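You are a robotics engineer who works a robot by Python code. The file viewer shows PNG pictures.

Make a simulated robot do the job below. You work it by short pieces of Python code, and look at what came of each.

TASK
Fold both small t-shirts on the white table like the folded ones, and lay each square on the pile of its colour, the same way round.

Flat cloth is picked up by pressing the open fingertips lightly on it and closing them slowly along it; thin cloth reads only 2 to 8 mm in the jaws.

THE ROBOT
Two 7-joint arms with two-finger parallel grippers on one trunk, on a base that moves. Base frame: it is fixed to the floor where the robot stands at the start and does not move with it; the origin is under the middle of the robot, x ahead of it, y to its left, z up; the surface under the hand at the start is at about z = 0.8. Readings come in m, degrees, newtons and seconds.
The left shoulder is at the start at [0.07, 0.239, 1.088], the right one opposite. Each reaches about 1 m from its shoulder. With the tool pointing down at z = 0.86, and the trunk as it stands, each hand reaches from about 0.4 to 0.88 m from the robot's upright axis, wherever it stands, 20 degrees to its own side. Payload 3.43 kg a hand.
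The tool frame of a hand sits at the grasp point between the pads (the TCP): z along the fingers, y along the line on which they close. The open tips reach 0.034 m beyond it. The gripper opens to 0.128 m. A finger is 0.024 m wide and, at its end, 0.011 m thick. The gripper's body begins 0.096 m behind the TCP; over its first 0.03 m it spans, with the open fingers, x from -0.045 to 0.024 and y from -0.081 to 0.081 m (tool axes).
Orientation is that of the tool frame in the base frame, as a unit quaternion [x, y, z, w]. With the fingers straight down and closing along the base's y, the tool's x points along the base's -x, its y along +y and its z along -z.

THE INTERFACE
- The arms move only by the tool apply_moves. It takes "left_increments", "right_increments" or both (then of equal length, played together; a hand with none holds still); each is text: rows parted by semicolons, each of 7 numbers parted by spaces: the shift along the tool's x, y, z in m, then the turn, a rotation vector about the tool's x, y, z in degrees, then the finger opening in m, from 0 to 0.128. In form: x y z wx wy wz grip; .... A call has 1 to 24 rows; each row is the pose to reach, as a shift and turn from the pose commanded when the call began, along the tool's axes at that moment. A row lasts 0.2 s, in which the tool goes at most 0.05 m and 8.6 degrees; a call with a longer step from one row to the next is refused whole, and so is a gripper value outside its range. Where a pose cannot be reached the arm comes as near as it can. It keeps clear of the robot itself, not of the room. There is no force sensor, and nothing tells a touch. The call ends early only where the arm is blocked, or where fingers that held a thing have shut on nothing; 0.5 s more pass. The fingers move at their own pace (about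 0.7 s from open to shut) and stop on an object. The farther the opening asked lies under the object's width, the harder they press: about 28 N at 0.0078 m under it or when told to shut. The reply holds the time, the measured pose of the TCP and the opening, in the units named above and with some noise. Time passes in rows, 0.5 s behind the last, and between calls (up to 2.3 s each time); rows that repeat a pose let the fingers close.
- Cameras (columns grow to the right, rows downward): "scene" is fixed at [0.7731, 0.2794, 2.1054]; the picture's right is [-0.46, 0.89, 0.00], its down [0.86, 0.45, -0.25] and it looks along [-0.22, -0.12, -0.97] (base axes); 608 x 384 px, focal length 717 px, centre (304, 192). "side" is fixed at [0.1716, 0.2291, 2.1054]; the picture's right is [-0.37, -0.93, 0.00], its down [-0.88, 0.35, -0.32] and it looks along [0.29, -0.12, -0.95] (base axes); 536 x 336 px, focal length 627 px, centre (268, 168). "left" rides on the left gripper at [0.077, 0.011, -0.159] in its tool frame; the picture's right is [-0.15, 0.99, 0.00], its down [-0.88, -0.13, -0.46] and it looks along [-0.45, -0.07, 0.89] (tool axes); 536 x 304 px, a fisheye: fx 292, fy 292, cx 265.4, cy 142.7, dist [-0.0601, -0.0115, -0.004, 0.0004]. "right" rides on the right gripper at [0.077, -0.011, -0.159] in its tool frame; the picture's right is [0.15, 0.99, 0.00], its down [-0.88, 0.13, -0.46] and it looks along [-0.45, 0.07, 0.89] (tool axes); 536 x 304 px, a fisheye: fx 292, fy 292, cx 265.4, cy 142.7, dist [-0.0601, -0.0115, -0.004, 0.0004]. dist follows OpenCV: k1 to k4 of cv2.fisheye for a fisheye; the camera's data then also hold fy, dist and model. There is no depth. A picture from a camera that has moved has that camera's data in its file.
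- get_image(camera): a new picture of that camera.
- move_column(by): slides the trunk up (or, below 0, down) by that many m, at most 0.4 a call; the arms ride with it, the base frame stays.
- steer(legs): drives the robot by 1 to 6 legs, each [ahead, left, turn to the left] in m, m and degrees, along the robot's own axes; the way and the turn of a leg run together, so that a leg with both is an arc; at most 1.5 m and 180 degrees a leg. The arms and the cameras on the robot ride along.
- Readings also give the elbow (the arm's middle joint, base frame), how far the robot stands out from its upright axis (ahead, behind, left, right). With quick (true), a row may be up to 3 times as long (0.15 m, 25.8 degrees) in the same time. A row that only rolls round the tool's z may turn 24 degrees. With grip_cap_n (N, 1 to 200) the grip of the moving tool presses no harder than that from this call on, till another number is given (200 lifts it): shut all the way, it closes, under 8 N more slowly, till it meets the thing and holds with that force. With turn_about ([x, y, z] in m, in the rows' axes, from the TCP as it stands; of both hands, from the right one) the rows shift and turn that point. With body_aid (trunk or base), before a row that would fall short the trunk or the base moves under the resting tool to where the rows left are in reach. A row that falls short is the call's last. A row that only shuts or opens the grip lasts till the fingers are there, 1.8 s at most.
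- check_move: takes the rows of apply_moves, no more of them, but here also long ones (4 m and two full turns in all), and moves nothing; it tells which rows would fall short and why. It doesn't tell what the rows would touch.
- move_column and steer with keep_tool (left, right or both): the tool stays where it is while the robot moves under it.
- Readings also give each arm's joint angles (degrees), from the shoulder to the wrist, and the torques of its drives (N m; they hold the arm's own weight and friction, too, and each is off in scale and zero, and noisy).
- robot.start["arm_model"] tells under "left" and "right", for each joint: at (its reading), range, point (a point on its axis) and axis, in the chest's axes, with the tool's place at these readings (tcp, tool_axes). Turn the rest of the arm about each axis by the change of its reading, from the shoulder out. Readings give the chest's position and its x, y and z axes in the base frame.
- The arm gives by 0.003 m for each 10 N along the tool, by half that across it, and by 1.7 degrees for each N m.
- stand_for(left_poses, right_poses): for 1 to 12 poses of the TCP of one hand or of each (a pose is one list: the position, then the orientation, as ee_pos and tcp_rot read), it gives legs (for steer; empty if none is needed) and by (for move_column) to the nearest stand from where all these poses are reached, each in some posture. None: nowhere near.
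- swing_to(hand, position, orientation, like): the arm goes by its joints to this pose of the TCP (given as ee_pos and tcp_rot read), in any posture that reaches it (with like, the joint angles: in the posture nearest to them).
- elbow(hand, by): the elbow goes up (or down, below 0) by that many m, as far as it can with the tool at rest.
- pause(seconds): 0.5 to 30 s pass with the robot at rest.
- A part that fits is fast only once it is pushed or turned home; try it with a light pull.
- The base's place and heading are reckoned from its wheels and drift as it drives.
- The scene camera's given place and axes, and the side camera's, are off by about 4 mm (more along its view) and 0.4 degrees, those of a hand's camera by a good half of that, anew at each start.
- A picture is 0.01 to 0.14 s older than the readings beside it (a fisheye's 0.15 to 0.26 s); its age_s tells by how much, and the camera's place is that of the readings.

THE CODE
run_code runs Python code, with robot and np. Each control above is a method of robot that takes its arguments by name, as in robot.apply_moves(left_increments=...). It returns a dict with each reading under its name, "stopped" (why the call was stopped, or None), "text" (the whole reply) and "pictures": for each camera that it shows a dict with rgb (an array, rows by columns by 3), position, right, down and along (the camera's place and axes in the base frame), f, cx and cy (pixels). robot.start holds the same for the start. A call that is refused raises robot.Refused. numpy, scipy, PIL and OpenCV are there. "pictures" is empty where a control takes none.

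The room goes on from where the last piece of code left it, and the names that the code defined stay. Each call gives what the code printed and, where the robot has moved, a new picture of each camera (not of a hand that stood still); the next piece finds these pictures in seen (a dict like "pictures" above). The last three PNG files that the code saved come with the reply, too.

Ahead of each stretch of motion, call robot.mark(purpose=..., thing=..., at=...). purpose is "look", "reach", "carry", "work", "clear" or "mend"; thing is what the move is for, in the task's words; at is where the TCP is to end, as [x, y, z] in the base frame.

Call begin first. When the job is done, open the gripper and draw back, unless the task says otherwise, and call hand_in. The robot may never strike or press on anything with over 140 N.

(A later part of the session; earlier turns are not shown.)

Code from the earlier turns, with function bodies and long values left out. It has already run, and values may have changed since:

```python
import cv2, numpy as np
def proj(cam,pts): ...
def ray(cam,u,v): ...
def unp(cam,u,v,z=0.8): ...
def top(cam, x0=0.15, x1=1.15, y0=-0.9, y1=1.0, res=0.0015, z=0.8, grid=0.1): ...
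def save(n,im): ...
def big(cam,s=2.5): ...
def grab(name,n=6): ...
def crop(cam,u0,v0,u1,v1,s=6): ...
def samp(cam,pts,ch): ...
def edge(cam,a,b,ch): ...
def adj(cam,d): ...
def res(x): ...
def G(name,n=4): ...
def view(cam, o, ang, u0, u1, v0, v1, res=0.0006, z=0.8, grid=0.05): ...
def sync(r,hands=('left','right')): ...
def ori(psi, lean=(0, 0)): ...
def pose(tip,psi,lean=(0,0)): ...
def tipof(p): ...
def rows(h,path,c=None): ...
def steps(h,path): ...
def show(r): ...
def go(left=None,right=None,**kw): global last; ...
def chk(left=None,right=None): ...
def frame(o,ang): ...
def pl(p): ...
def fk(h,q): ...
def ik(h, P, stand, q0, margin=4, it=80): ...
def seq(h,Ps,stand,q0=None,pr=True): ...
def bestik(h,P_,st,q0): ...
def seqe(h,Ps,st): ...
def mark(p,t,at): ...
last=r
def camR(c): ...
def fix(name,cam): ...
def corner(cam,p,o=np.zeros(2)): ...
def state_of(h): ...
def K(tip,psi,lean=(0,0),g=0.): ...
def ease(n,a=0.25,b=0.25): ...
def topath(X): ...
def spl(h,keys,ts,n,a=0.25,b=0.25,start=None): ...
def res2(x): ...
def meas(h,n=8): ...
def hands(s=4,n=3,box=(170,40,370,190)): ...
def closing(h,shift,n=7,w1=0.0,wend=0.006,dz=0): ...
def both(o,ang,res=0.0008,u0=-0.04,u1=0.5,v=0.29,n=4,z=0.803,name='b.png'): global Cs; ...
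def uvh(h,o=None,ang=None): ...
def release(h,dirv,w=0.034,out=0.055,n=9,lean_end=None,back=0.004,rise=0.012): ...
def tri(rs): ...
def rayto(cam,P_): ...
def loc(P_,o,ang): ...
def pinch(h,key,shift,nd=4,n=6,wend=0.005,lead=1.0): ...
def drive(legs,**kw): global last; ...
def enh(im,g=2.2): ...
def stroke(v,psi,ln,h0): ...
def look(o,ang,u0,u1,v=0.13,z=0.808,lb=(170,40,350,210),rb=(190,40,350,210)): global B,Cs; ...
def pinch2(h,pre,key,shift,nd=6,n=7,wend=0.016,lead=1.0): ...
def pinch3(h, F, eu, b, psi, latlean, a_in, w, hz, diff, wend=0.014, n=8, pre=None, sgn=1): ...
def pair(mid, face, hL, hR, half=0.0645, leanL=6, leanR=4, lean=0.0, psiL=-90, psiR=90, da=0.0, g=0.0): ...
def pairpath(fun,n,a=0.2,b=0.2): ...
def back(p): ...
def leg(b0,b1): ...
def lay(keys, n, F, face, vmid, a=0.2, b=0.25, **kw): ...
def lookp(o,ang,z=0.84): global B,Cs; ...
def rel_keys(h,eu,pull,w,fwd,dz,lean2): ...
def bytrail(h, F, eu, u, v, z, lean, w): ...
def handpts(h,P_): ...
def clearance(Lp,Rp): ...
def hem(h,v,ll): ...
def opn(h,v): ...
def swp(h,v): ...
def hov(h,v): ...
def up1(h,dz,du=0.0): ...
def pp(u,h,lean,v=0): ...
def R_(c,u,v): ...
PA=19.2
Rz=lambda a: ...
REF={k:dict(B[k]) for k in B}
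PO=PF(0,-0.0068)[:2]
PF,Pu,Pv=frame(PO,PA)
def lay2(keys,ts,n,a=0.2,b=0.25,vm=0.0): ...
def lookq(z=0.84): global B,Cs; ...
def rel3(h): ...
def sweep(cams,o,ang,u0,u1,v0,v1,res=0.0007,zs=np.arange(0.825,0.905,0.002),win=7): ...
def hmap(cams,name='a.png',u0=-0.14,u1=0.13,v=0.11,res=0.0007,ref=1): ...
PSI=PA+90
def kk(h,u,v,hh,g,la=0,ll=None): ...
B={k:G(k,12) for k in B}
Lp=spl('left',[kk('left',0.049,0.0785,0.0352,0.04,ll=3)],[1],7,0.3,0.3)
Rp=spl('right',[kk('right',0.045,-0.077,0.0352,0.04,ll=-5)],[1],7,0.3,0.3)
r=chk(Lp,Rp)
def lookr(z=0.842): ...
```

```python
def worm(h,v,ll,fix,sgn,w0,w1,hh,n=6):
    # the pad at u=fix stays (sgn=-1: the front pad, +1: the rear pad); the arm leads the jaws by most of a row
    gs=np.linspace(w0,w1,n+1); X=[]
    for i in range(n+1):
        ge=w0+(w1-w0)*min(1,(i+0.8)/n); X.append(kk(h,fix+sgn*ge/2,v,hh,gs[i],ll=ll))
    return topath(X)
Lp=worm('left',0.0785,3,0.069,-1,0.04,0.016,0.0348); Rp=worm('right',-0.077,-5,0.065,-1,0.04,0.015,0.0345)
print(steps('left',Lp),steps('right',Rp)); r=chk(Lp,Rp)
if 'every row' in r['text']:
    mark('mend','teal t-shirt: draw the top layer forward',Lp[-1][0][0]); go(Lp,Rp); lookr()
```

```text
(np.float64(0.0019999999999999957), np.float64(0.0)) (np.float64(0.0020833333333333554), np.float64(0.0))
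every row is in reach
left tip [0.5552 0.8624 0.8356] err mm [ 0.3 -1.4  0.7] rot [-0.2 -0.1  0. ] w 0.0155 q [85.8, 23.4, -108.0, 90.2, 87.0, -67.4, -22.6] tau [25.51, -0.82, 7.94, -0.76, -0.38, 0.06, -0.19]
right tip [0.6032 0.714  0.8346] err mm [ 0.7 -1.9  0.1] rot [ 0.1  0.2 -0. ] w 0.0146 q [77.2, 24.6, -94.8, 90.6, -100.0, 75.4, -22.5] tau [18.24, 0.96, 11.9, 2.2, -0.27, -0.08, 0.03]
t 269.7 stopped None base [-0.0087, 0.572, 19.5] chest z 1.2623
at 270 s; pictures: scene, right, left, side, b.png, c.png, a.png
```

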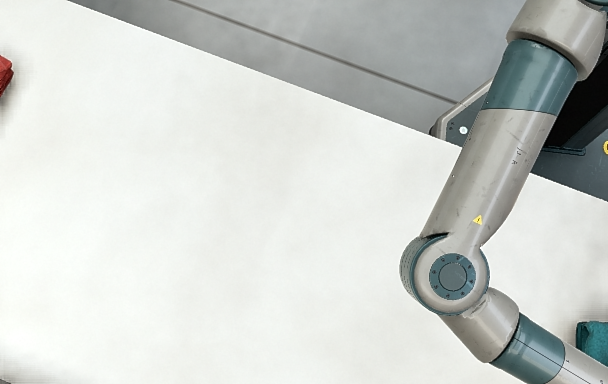

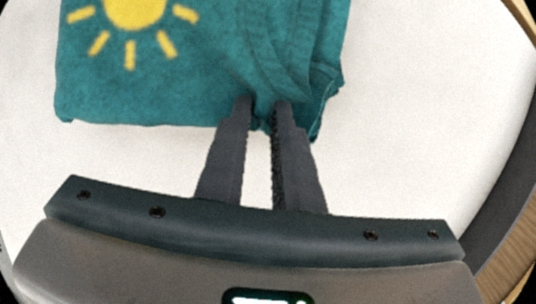

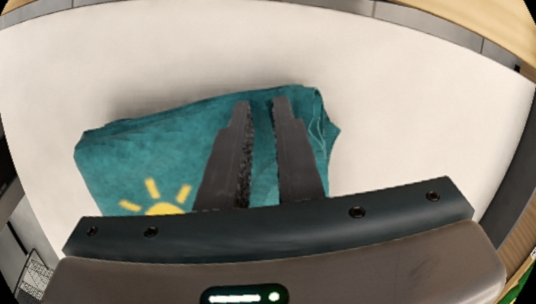

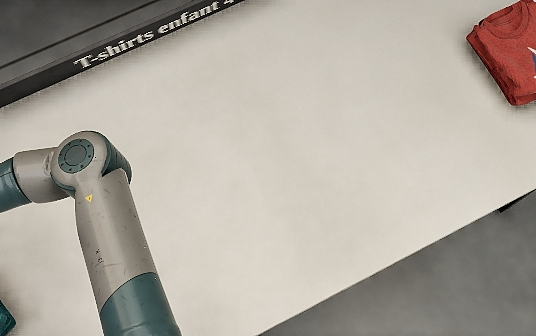

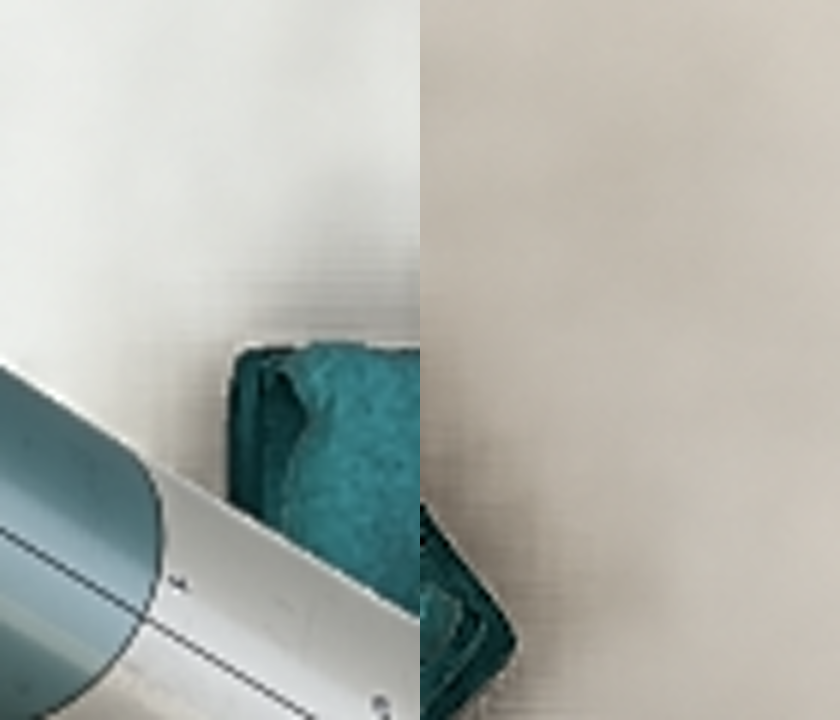

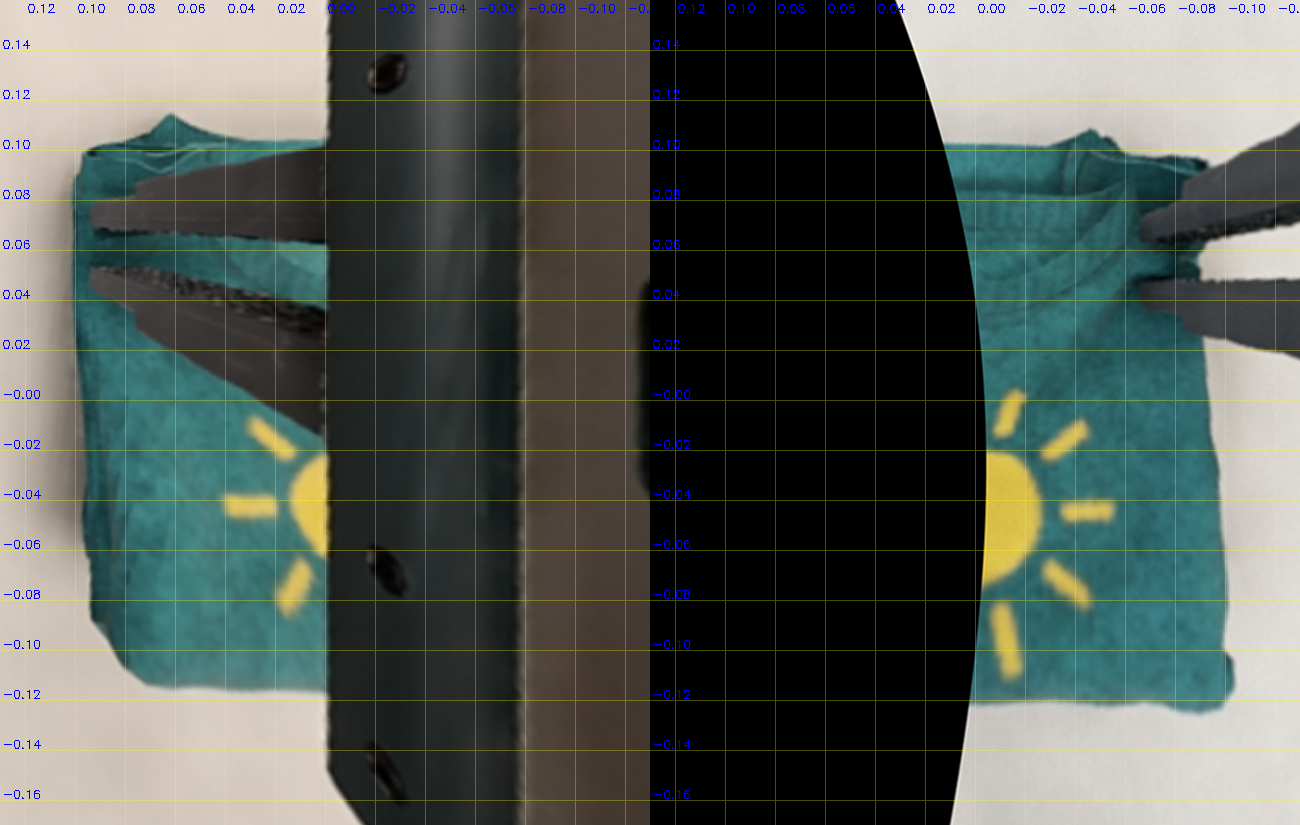

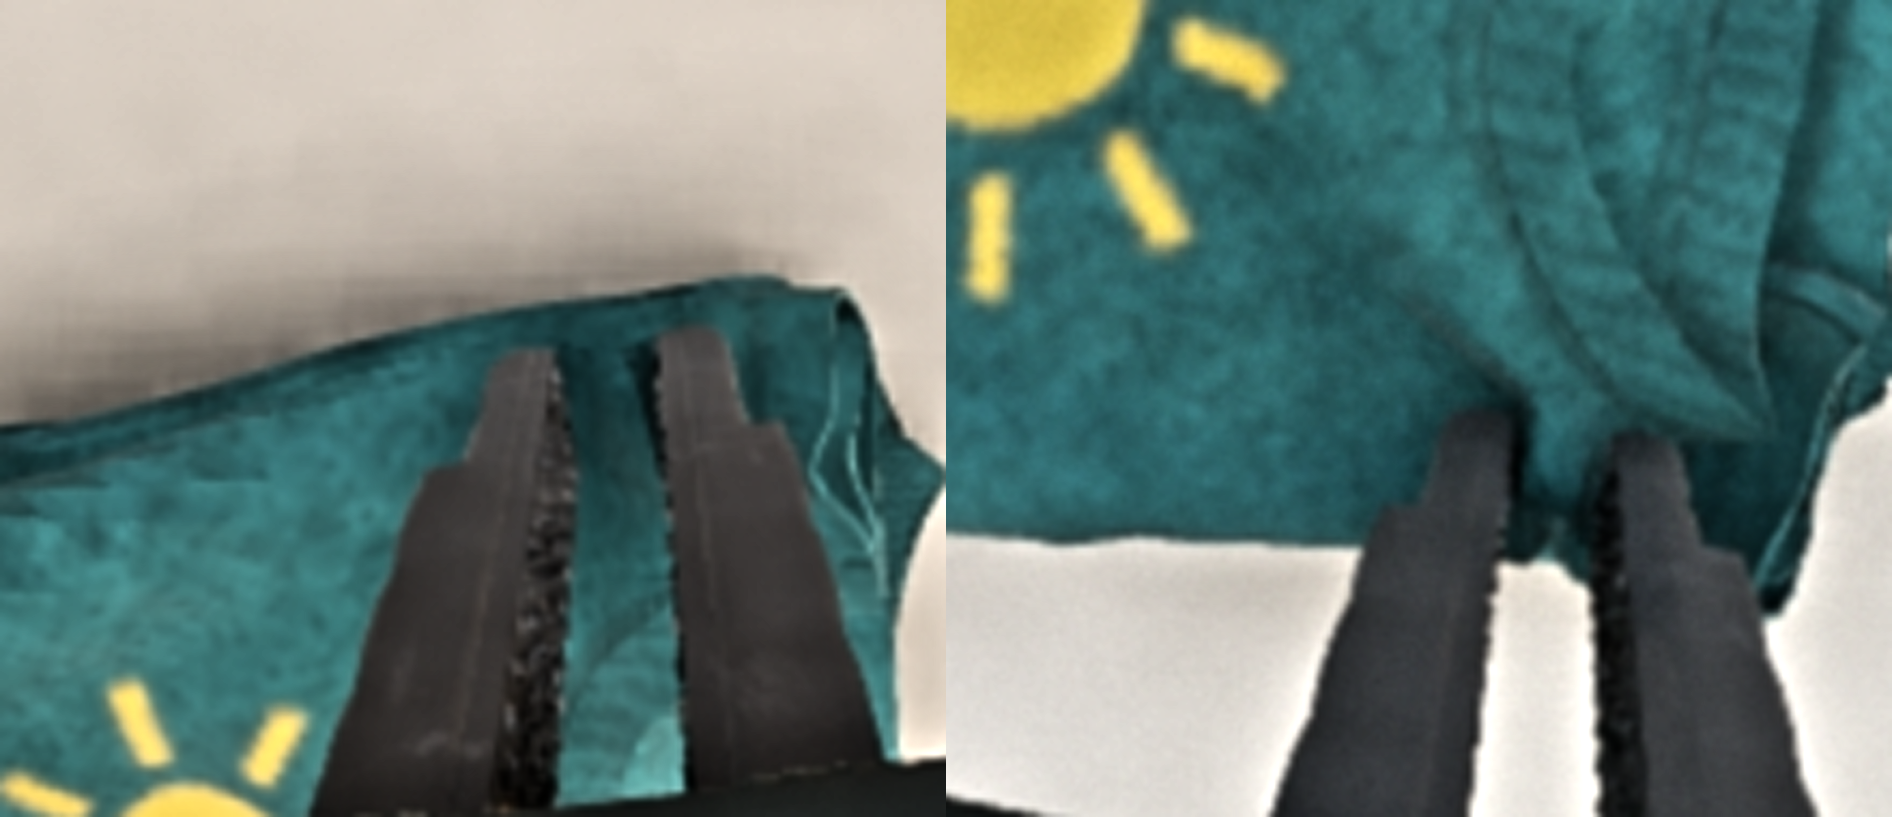

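```python
Lp=worm('left',0.0785,3,0.053,1,0.016,0.037,0.0345,n=6); Rp=worm('right',-0.077,-5,0.050,1,0.015,0.038,0.034,n=6)
print(steps('left',Lp),steps('right',Rp)); r=chk(Lp,Rp)
if 'every row' in r['text']:
    mark('mend','teal t-shirt: draw the top layer forward',Lp[-1][0][0]); go(Lp,Rp); lookr()
```

```text
(np.float64(0.0017500000000000577), np.float64(0.0)) (np.float64(0.001916666666666741), np.float64(0.0))
every row is in reach
left tip [0.5646 0.866  0.8354] err mm [-0.1 -1.4  0.9] rot [ 0.2  0.2 -0.1] w 0.0366 q [85.7, 22.7, -107.6, 87.8, 87.6, -68.0, -24.4] tau [25.51, 0.56, 8.87, -1.25, -0.19, 0.18, -0.08]
right tip [0.6139 0.718  0.8346] err mm [ 0.4 -1.8  0.6] rot [ 0.2  0.1 -0. ] w 0.0379 q [77.3, 23.9, -94.5, 88.1, -99.5, 75.3, -24.4] tau [19.1, 0.45, 11.81, 2.29, -0.25, -0.17, 0.04]
t 274.1 stopped None base [-0.0087, 0.572, 19.5] chest z 1.2623
at 274 s; pictures: scene, right, left, side, b.png, c.png, a.png
```

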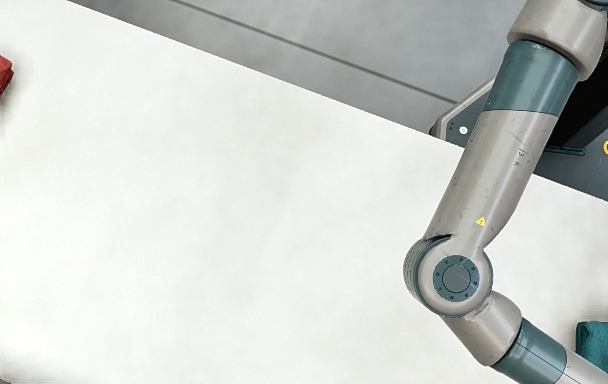

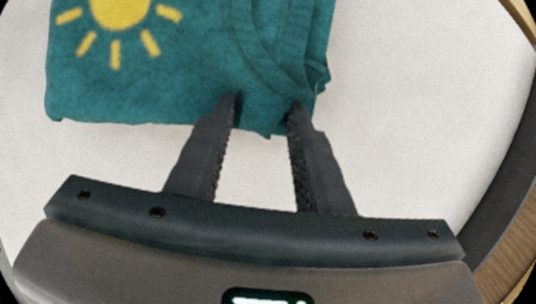

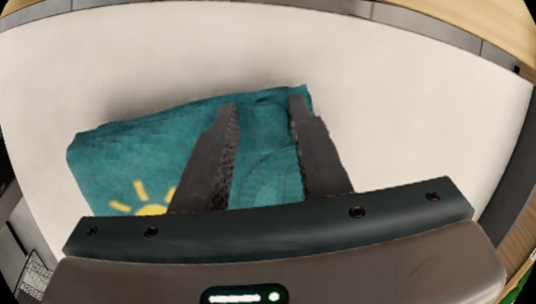

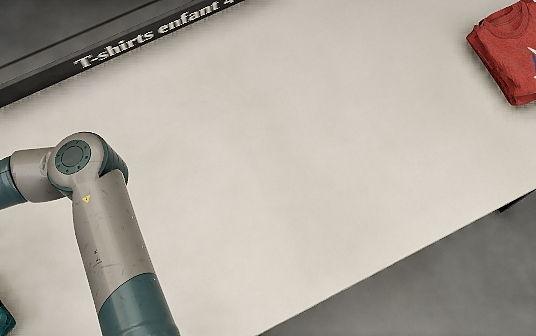

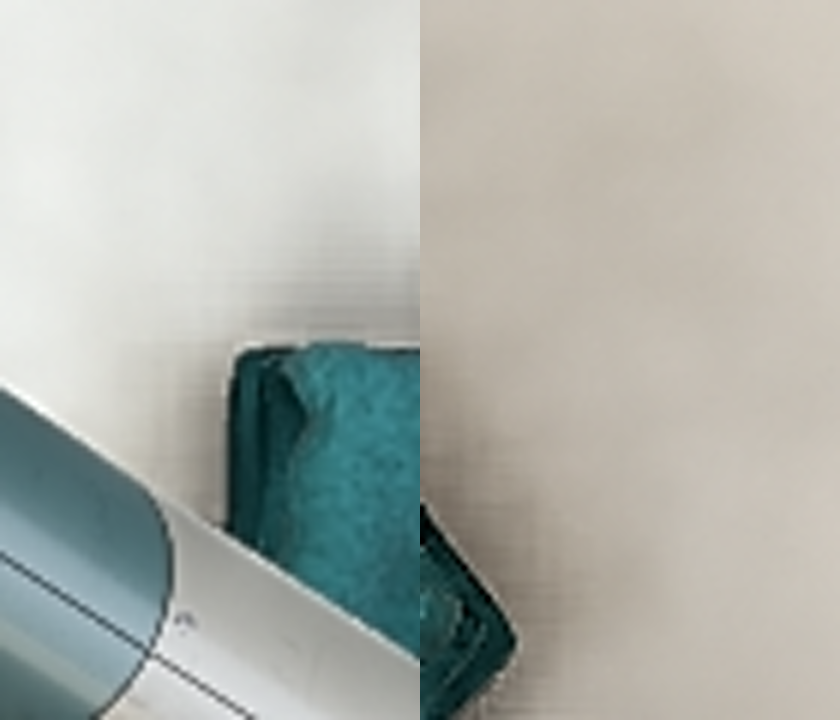

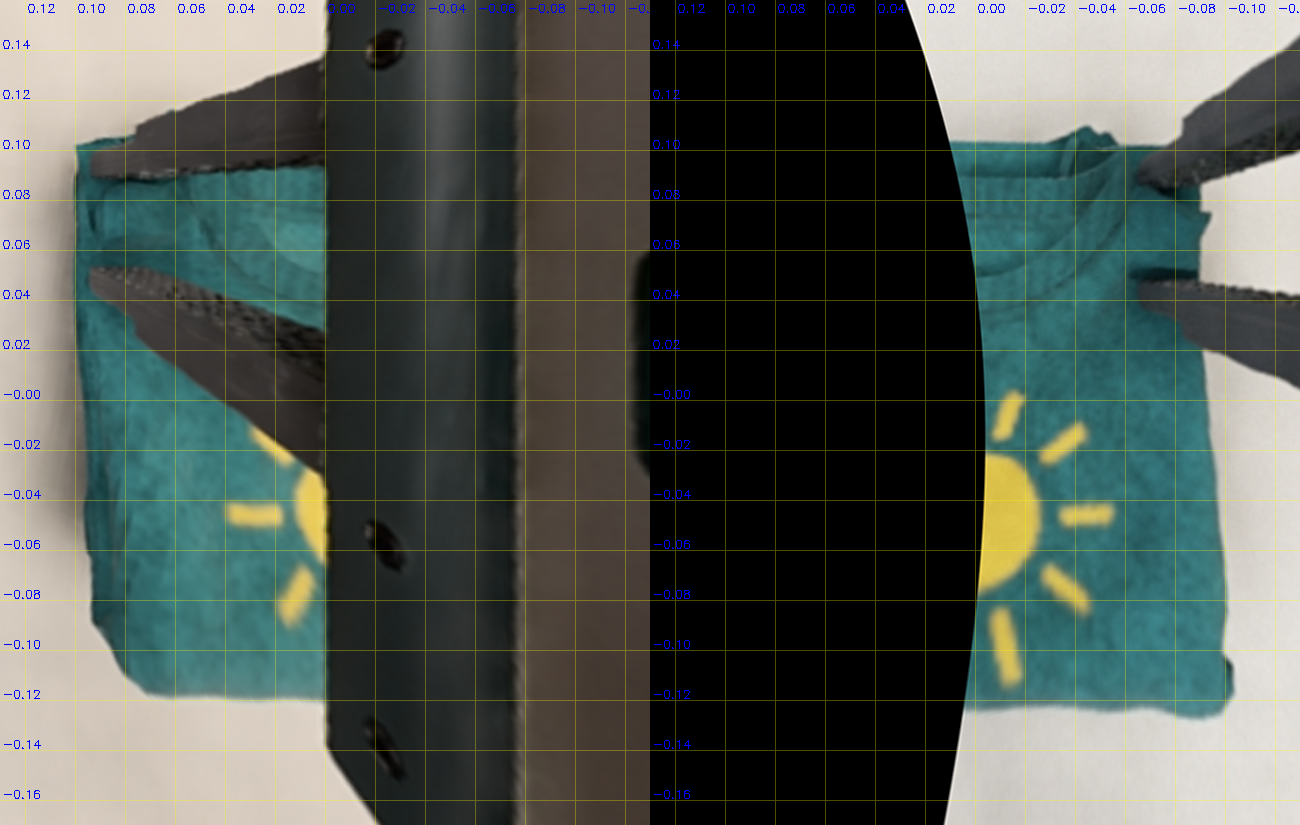

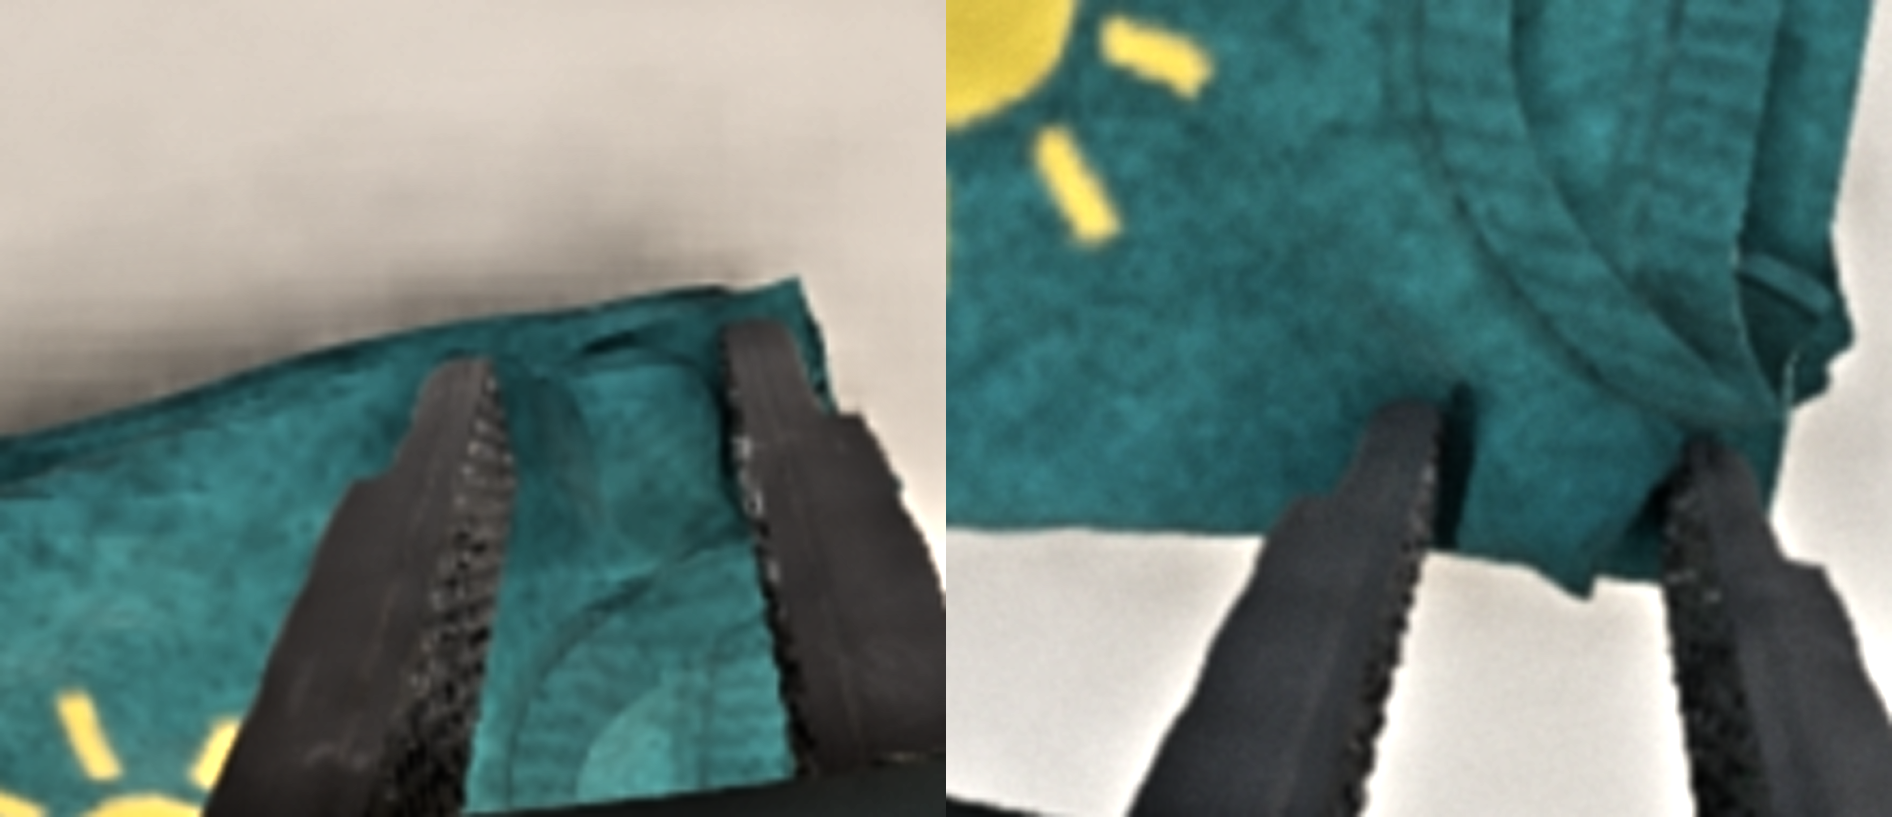

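```python
uL=uvh('left',PO,PA); uR=uvh('right',PO,PA)
Lp=spl('left',[kk('left',uL[0],uL[1]+0.002,0.075,0.039,ll=3),kk('left',0.02,0.085,0.19,0.10,ll=3)],[0.35,1],11,0.25,0.3)
Rp=spl('right',[kk('right',uR[0],uR[1]-0.002,0.075,0.04,ll=-5),kk('right',0.02,-0.08,0.19,0.10,ll=-5)],[0.35,1],11,0.25,0.3)
print(steps('left',Lp),steps('right',Rp),clearance(Lp,Rp)); r=chk(Lp,Rp)
if 'every row' in r['text']:
    B0=B
    mark('clear','folded teal t-shirt on the teal pile',Lp[-1][0][0]); go(Lp,Rp); lookq(0.85)
    save('a.png',np.hstack([enh(crop(B['left'],140,20,360,210,4.3),1.5),enh(crop(B['right'],140,0,360,190,4.3),1.5)]))
```

```text
(np.float64(0.023882381852824076), np.float64(4.444960296192257e-16)) (np.float64(0.023536087603723495), np.float64(7.951386703658792e-16)) [0.039 0.04  0.041 0.042 0.043 0.044 0.045 0.046 0.047 0.047 0.047]
every row is in reach
left tip [0.5145 0.8555 0.9909] err mm [ 0.6 -0.9  0.9] rot [-0.1  0.2  0. ] w 0.0994 q [99.2, 28.6, -102.7, 103.9, 96.8, -77.1, -16.6] tau [23.88, -0.92, 9.13, -1.89, 0.01, -0.03, -0.12]
right tip [0.5689 0.6991 0.9896] err mm [ 0.9 -1.7 -0.4] rot [ 0.2  0.3 -0.2] w 0.1 q [89.2, 28.5, -89.0, 103.6, -89.3, 85.6, -14.6] tau [18.19, -0.31, 12.95, 0.47, 0.12, -0.07, 0.01]
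t 279.5 stopped None base [-0.0087, 0.572, 19.5] chest z 1.2624
at 279 s; pictures: scene, right, left, side, b.png, c.png, a.png
```

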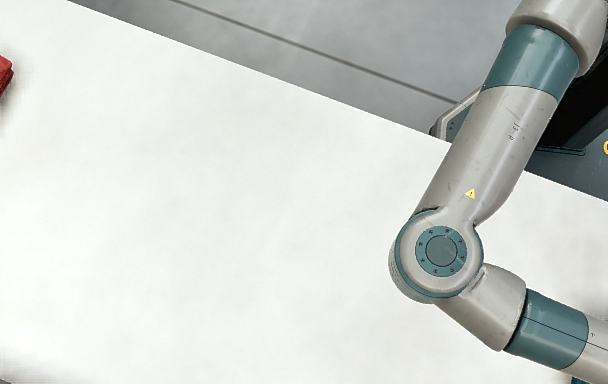

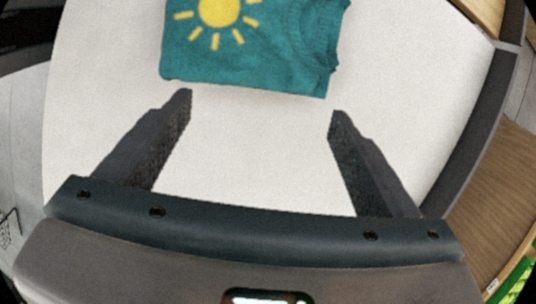

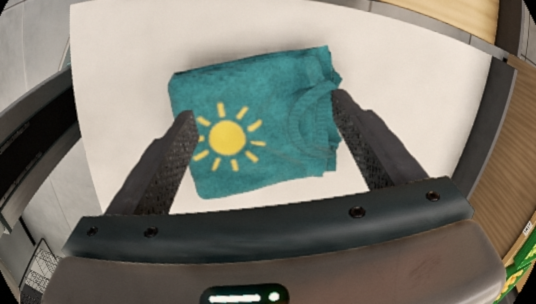

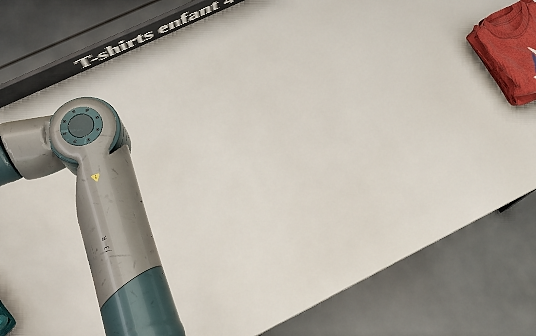

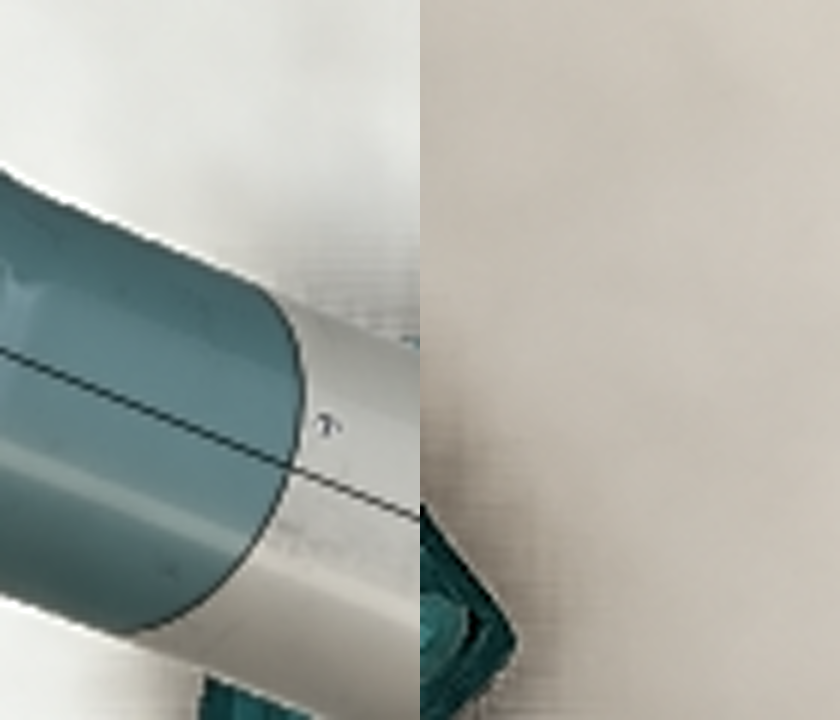

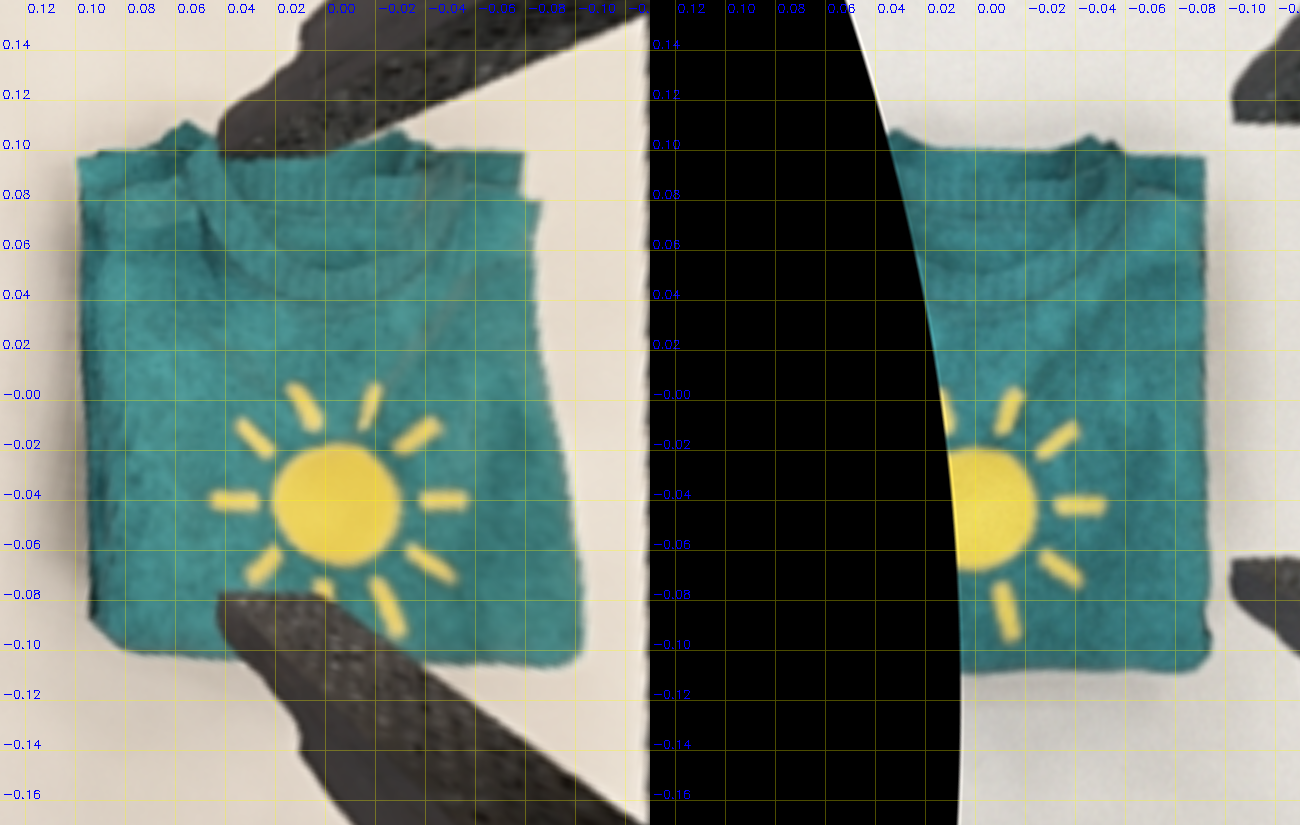

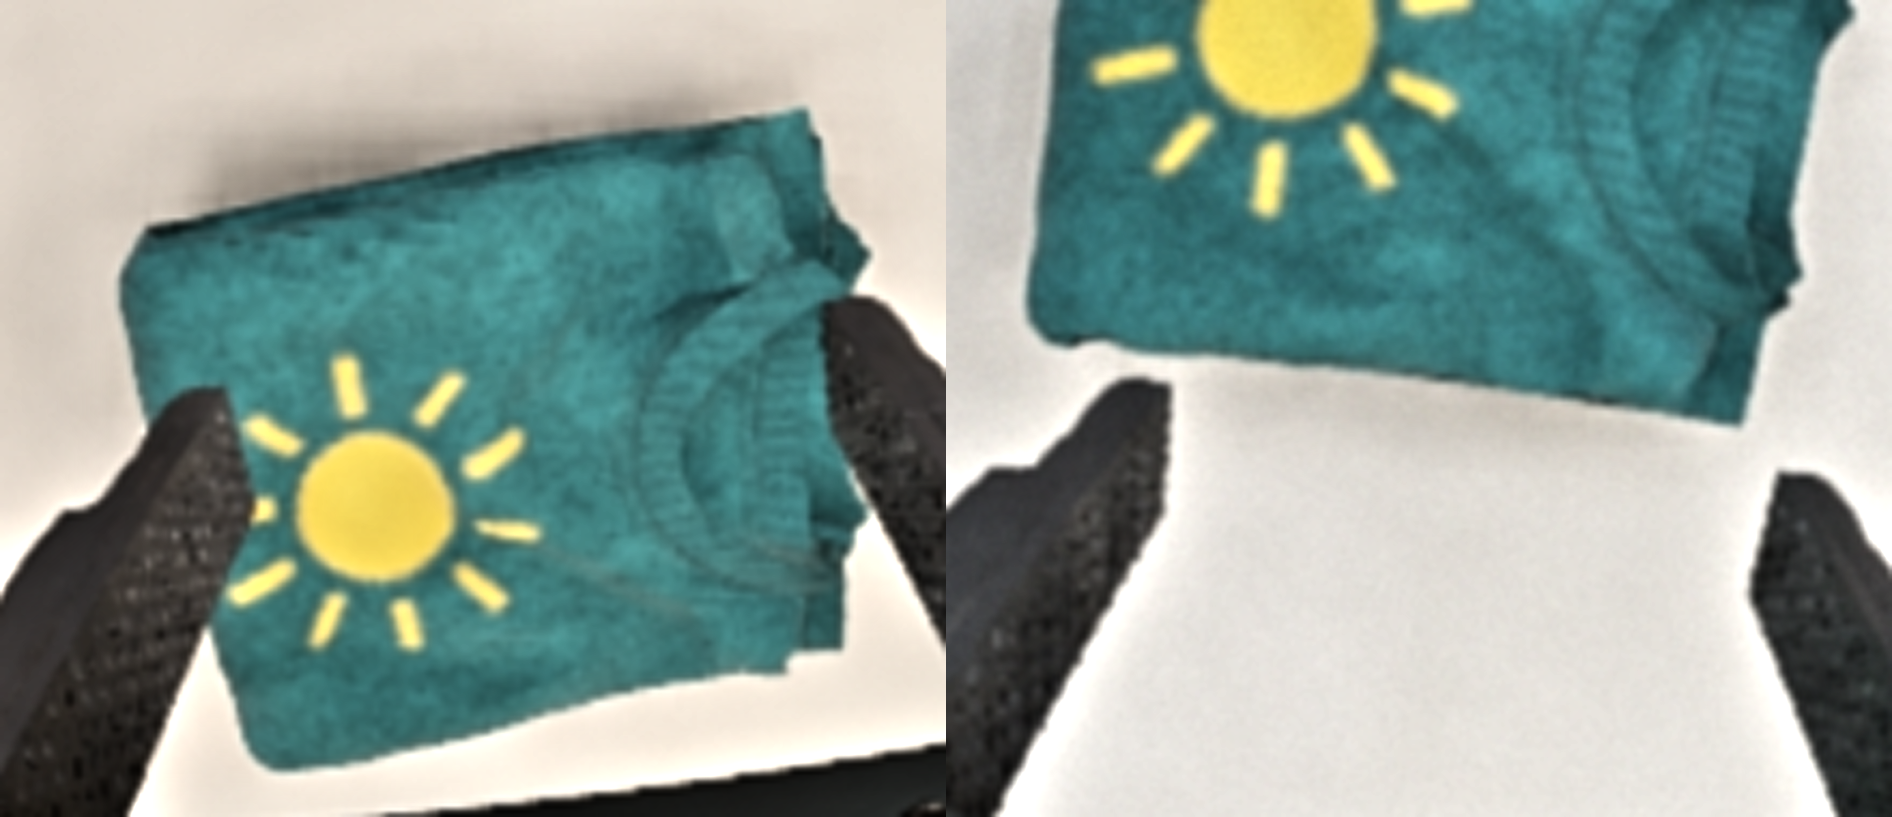

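```python
B={k:G(k,12) for k in B}; Cs={k:G(k,10) for k in('scene','side')}
Z,S=hmap([B['left'],B['right']])
save('b.png',np.vstack([np.hstack([enh(view(c,PO,PA,-0.13,0.0,-0.11,0.11,0.0004,z=z,grid=0.02),1.5) for c in(B['left'],B['right'])]) for z in(0.85,0.86,0.87)]))
save('c.png',enh(crop(Cs['side'],446,0,536,120,8),1.3))
```

```text
at 279 s; pictures: a.png, b.png, c.png
```

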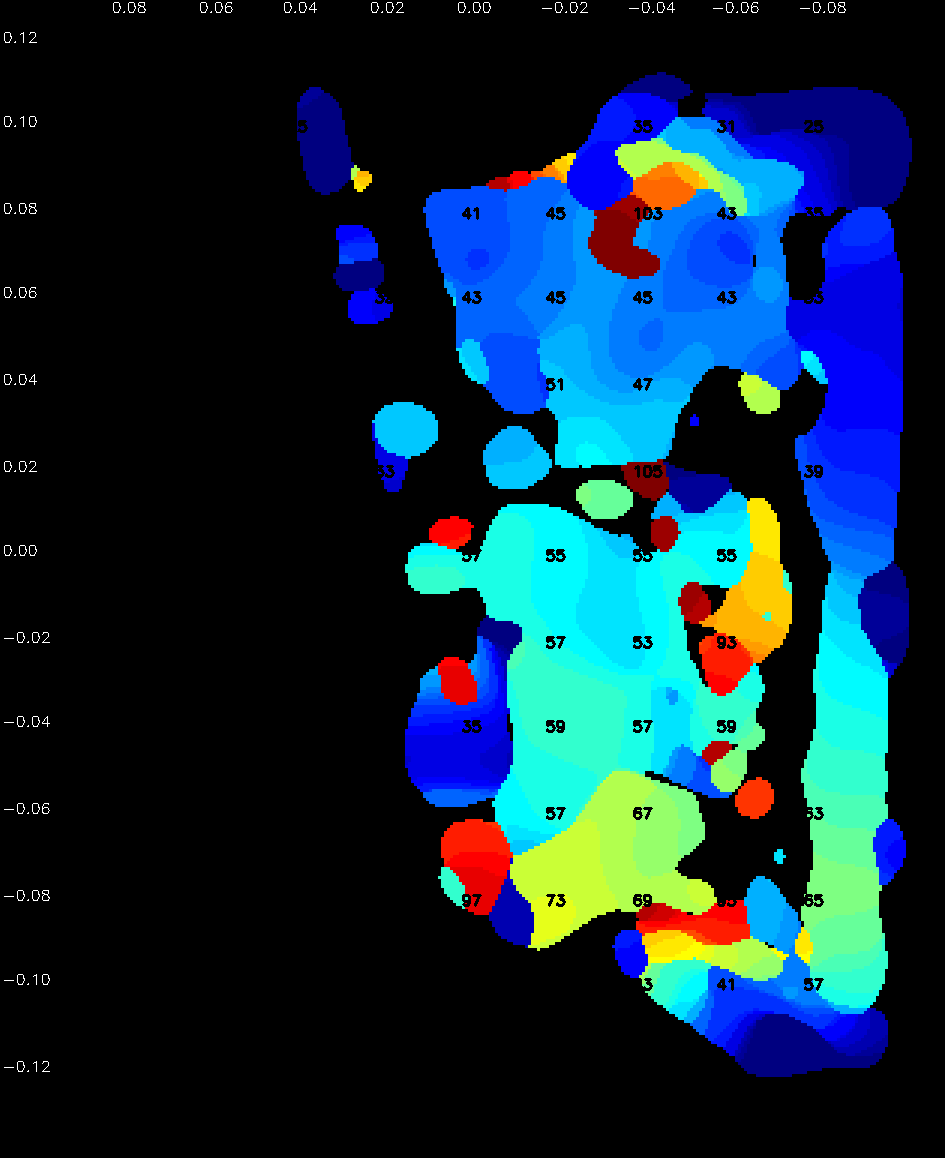

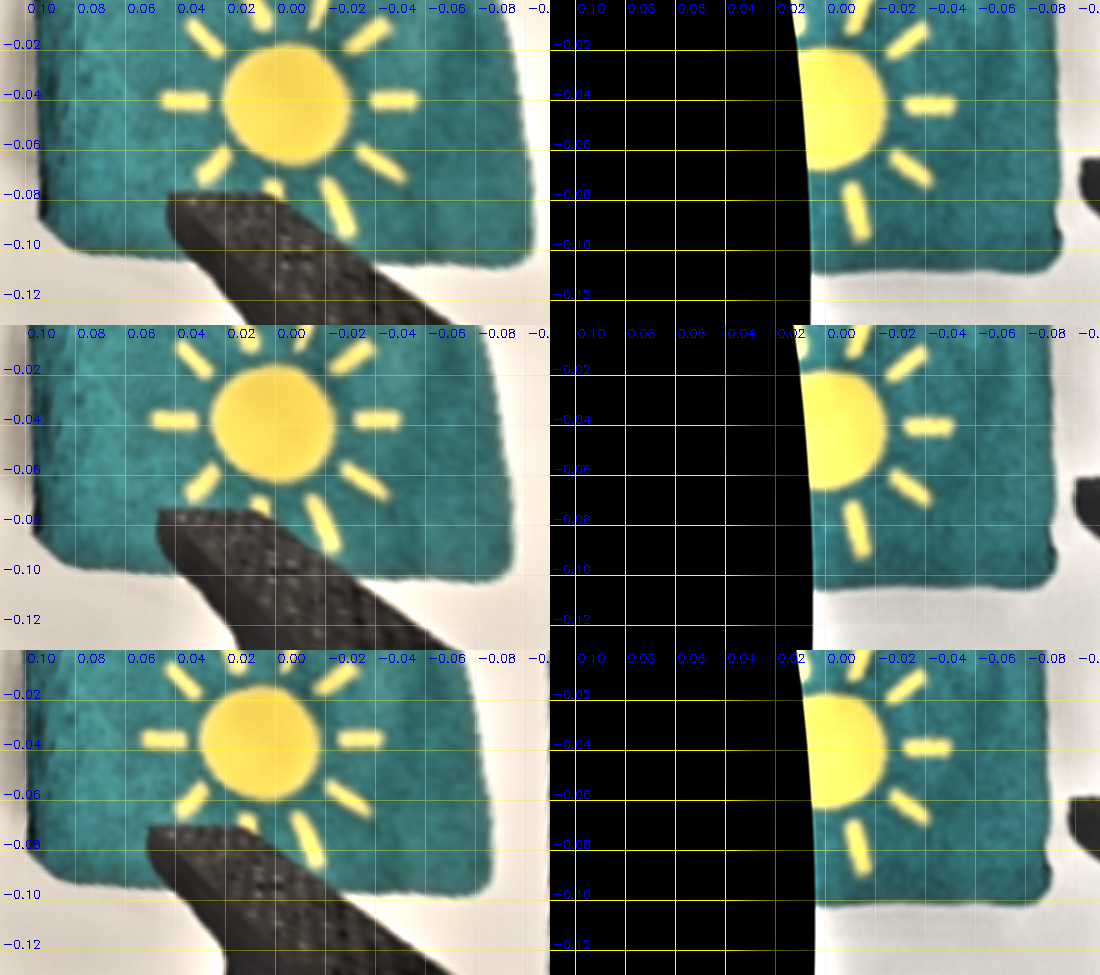

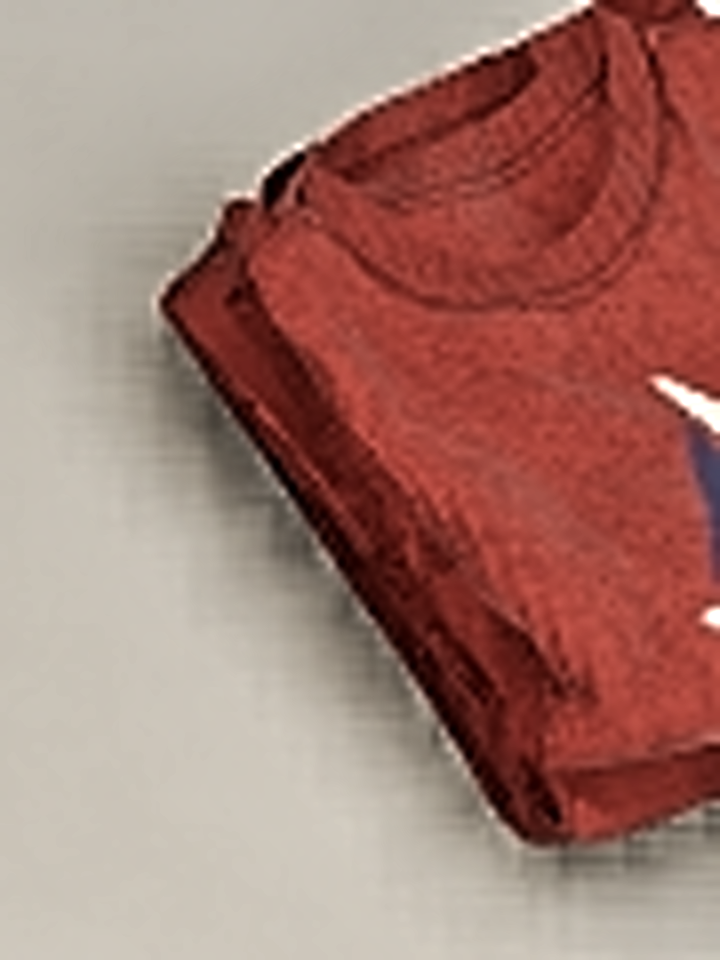

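```python
Z,S=hmap([B['left'],B['right'],B0['left'],B0['right']])
save('b.png',np.hstack([enh(crop(B0['left'],50,90,230,225,5),1.6),enh(crop(B0['right'],30,0,210,135,5),1.6)]))
```

```text
at 279 s; pictures: a.png, b.png
```

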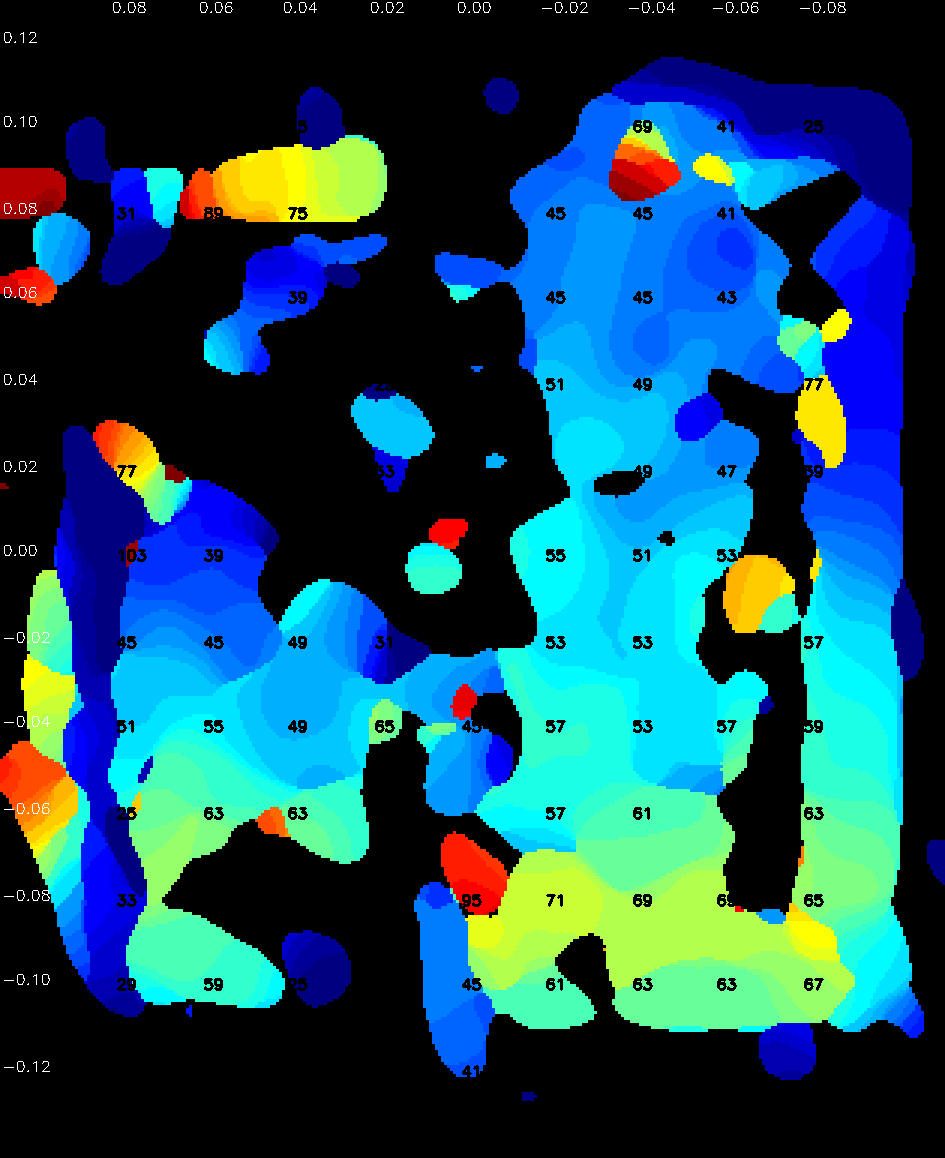

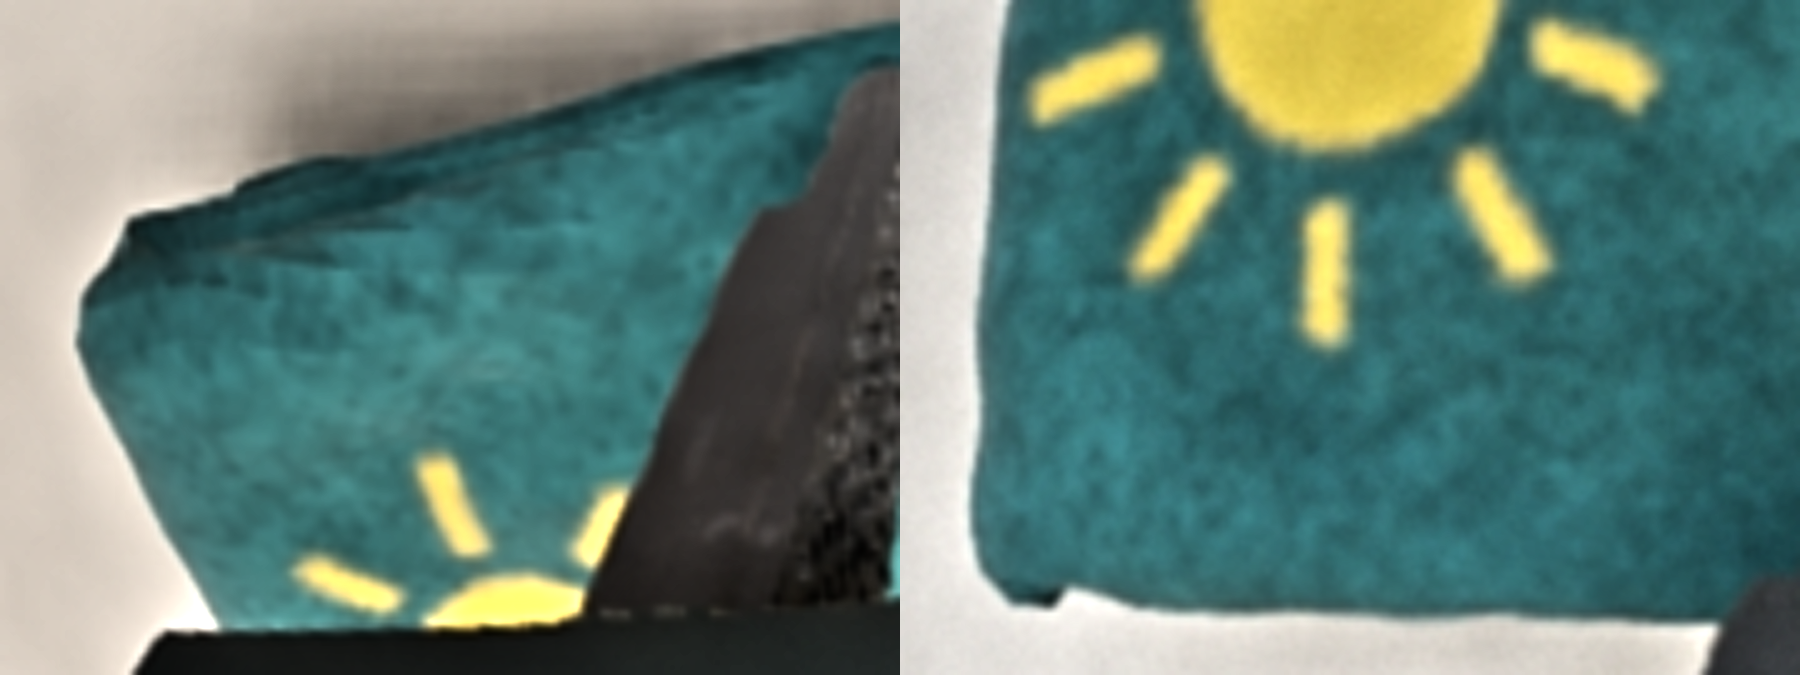

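```python
def pat(h,v,ll):
    return spl(h,[kk(h,-0.071,v,0.095,0.022,ll=ll),kk(h,-0.071,v,0.044,0.022,ll=ll)],[0.55,1],14,0.2,0.4)
Lp,Rp=pat('left',0.058,7),pat('right',-0.047,-9)
print(steps('left',Lp),steps('right',Rp),clearance(Lp,Rp)); r=chk(Lp,Rp)
if 'every row' in r['text']:
    B0=B
    mark('work','teal t-shirt: pat the fold flat',Lp[-1][0][0]); go(Lp,Rp)
    Lp=spl('left',[kk('left',-0.071,0.059,0.085,0.023,ll=7),kk('left',-0.04,0.08,0.19,0.11,ll=3)],[0.35,1],11,0.25,0.3)
    Rp=spl('right',[kk('right',-0.071,-0.048,0.085,0.023,ll=-9),kk('right',-0.04,-0.06,0.19,0.11,ll=-8)],[0.35,1],11,0.25,0.3)
    print(clearance(Lp,Rp))
    if 'every row' in chk(Lp,Rp)['text']:
        mark('clear','folded teal t-shirt on the teal pile',Lp[-1][0][0]); go(Lp,Rp)
    lookq(0.855); Z,S=hmap([B['left'],B['right']],name='b.png')
```

```text
(np.float64(0.027435472581743694), np.float64(0.9144238584429446)) (np.float64(0.027761499165986112), np.float64(0.9144238584429466)) [0.045 0.04  0.033 0.026 0.021 0.018 0.017 0.017 0.017 0.017 0.017 0.017
 0.017 0.017]
every row is in reach
left tip [0.4368 0.8004 0.8442] err mm [-0.2 -0.9  0.3] rot [ 0.2 -0.   0. ] w 0.0218 q [85.5, 28.5, -109.7, 115.9, 76.1, -65.5, 0.2] tau [22.32, 0.39, 8.15, 1.73, 0.0, -0.04, -0.03]
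right tip [0.4716 0.7002 0.8444] err mm [ 0.1 -1.8  0.4] rot [-0.  -0.1 -0.1] w 0.0218 q [74.8, 28.4, -96.1, 115.0, -107.9, 74.8, -1.3] tau [15.91, 0.88, 11.36, 3.13, -0.08, -0.11, 0.03]
t 283.1 stopped None base [-0.0087, 0.572, 19.5] chest z 1.2651
[0.017 0.017 0.018 0.019 0.02  0.022 0.024 0.027 0.03  0.033 0.033]
every row is in reach
left tip [0.4595 0.8314 0.9904] err mm [ 0.6 -0.7  0.4] rot [-0.1  0.1  0.1] w 0.1097 q [99.6, 30.1, -103.1, 115.1, 94.3, -76.1, -6.6] tau [23.48, -1.19, 8.89, -1.31, -0.14, 0.01, -0.15]
right tip [0.5052 0.698  0.9898] err mm [ 0.  -2.1 -0.3] rot [ 0.3 -0.2 -0.2] w 0.11 q [87.7, 29.8, -88.4, 115.1, -91.5, 83.1, -4.4] tau [17.12, -0.24, 12.34, 0.82, -0.14, -0.21, 0.05]
t 285.9 stopped None base [-0.0087, 0.572, 19.5] chest z 1.2669
at 286 s; pictures: scene, right, left, side, a.png, c.png, b.png
```

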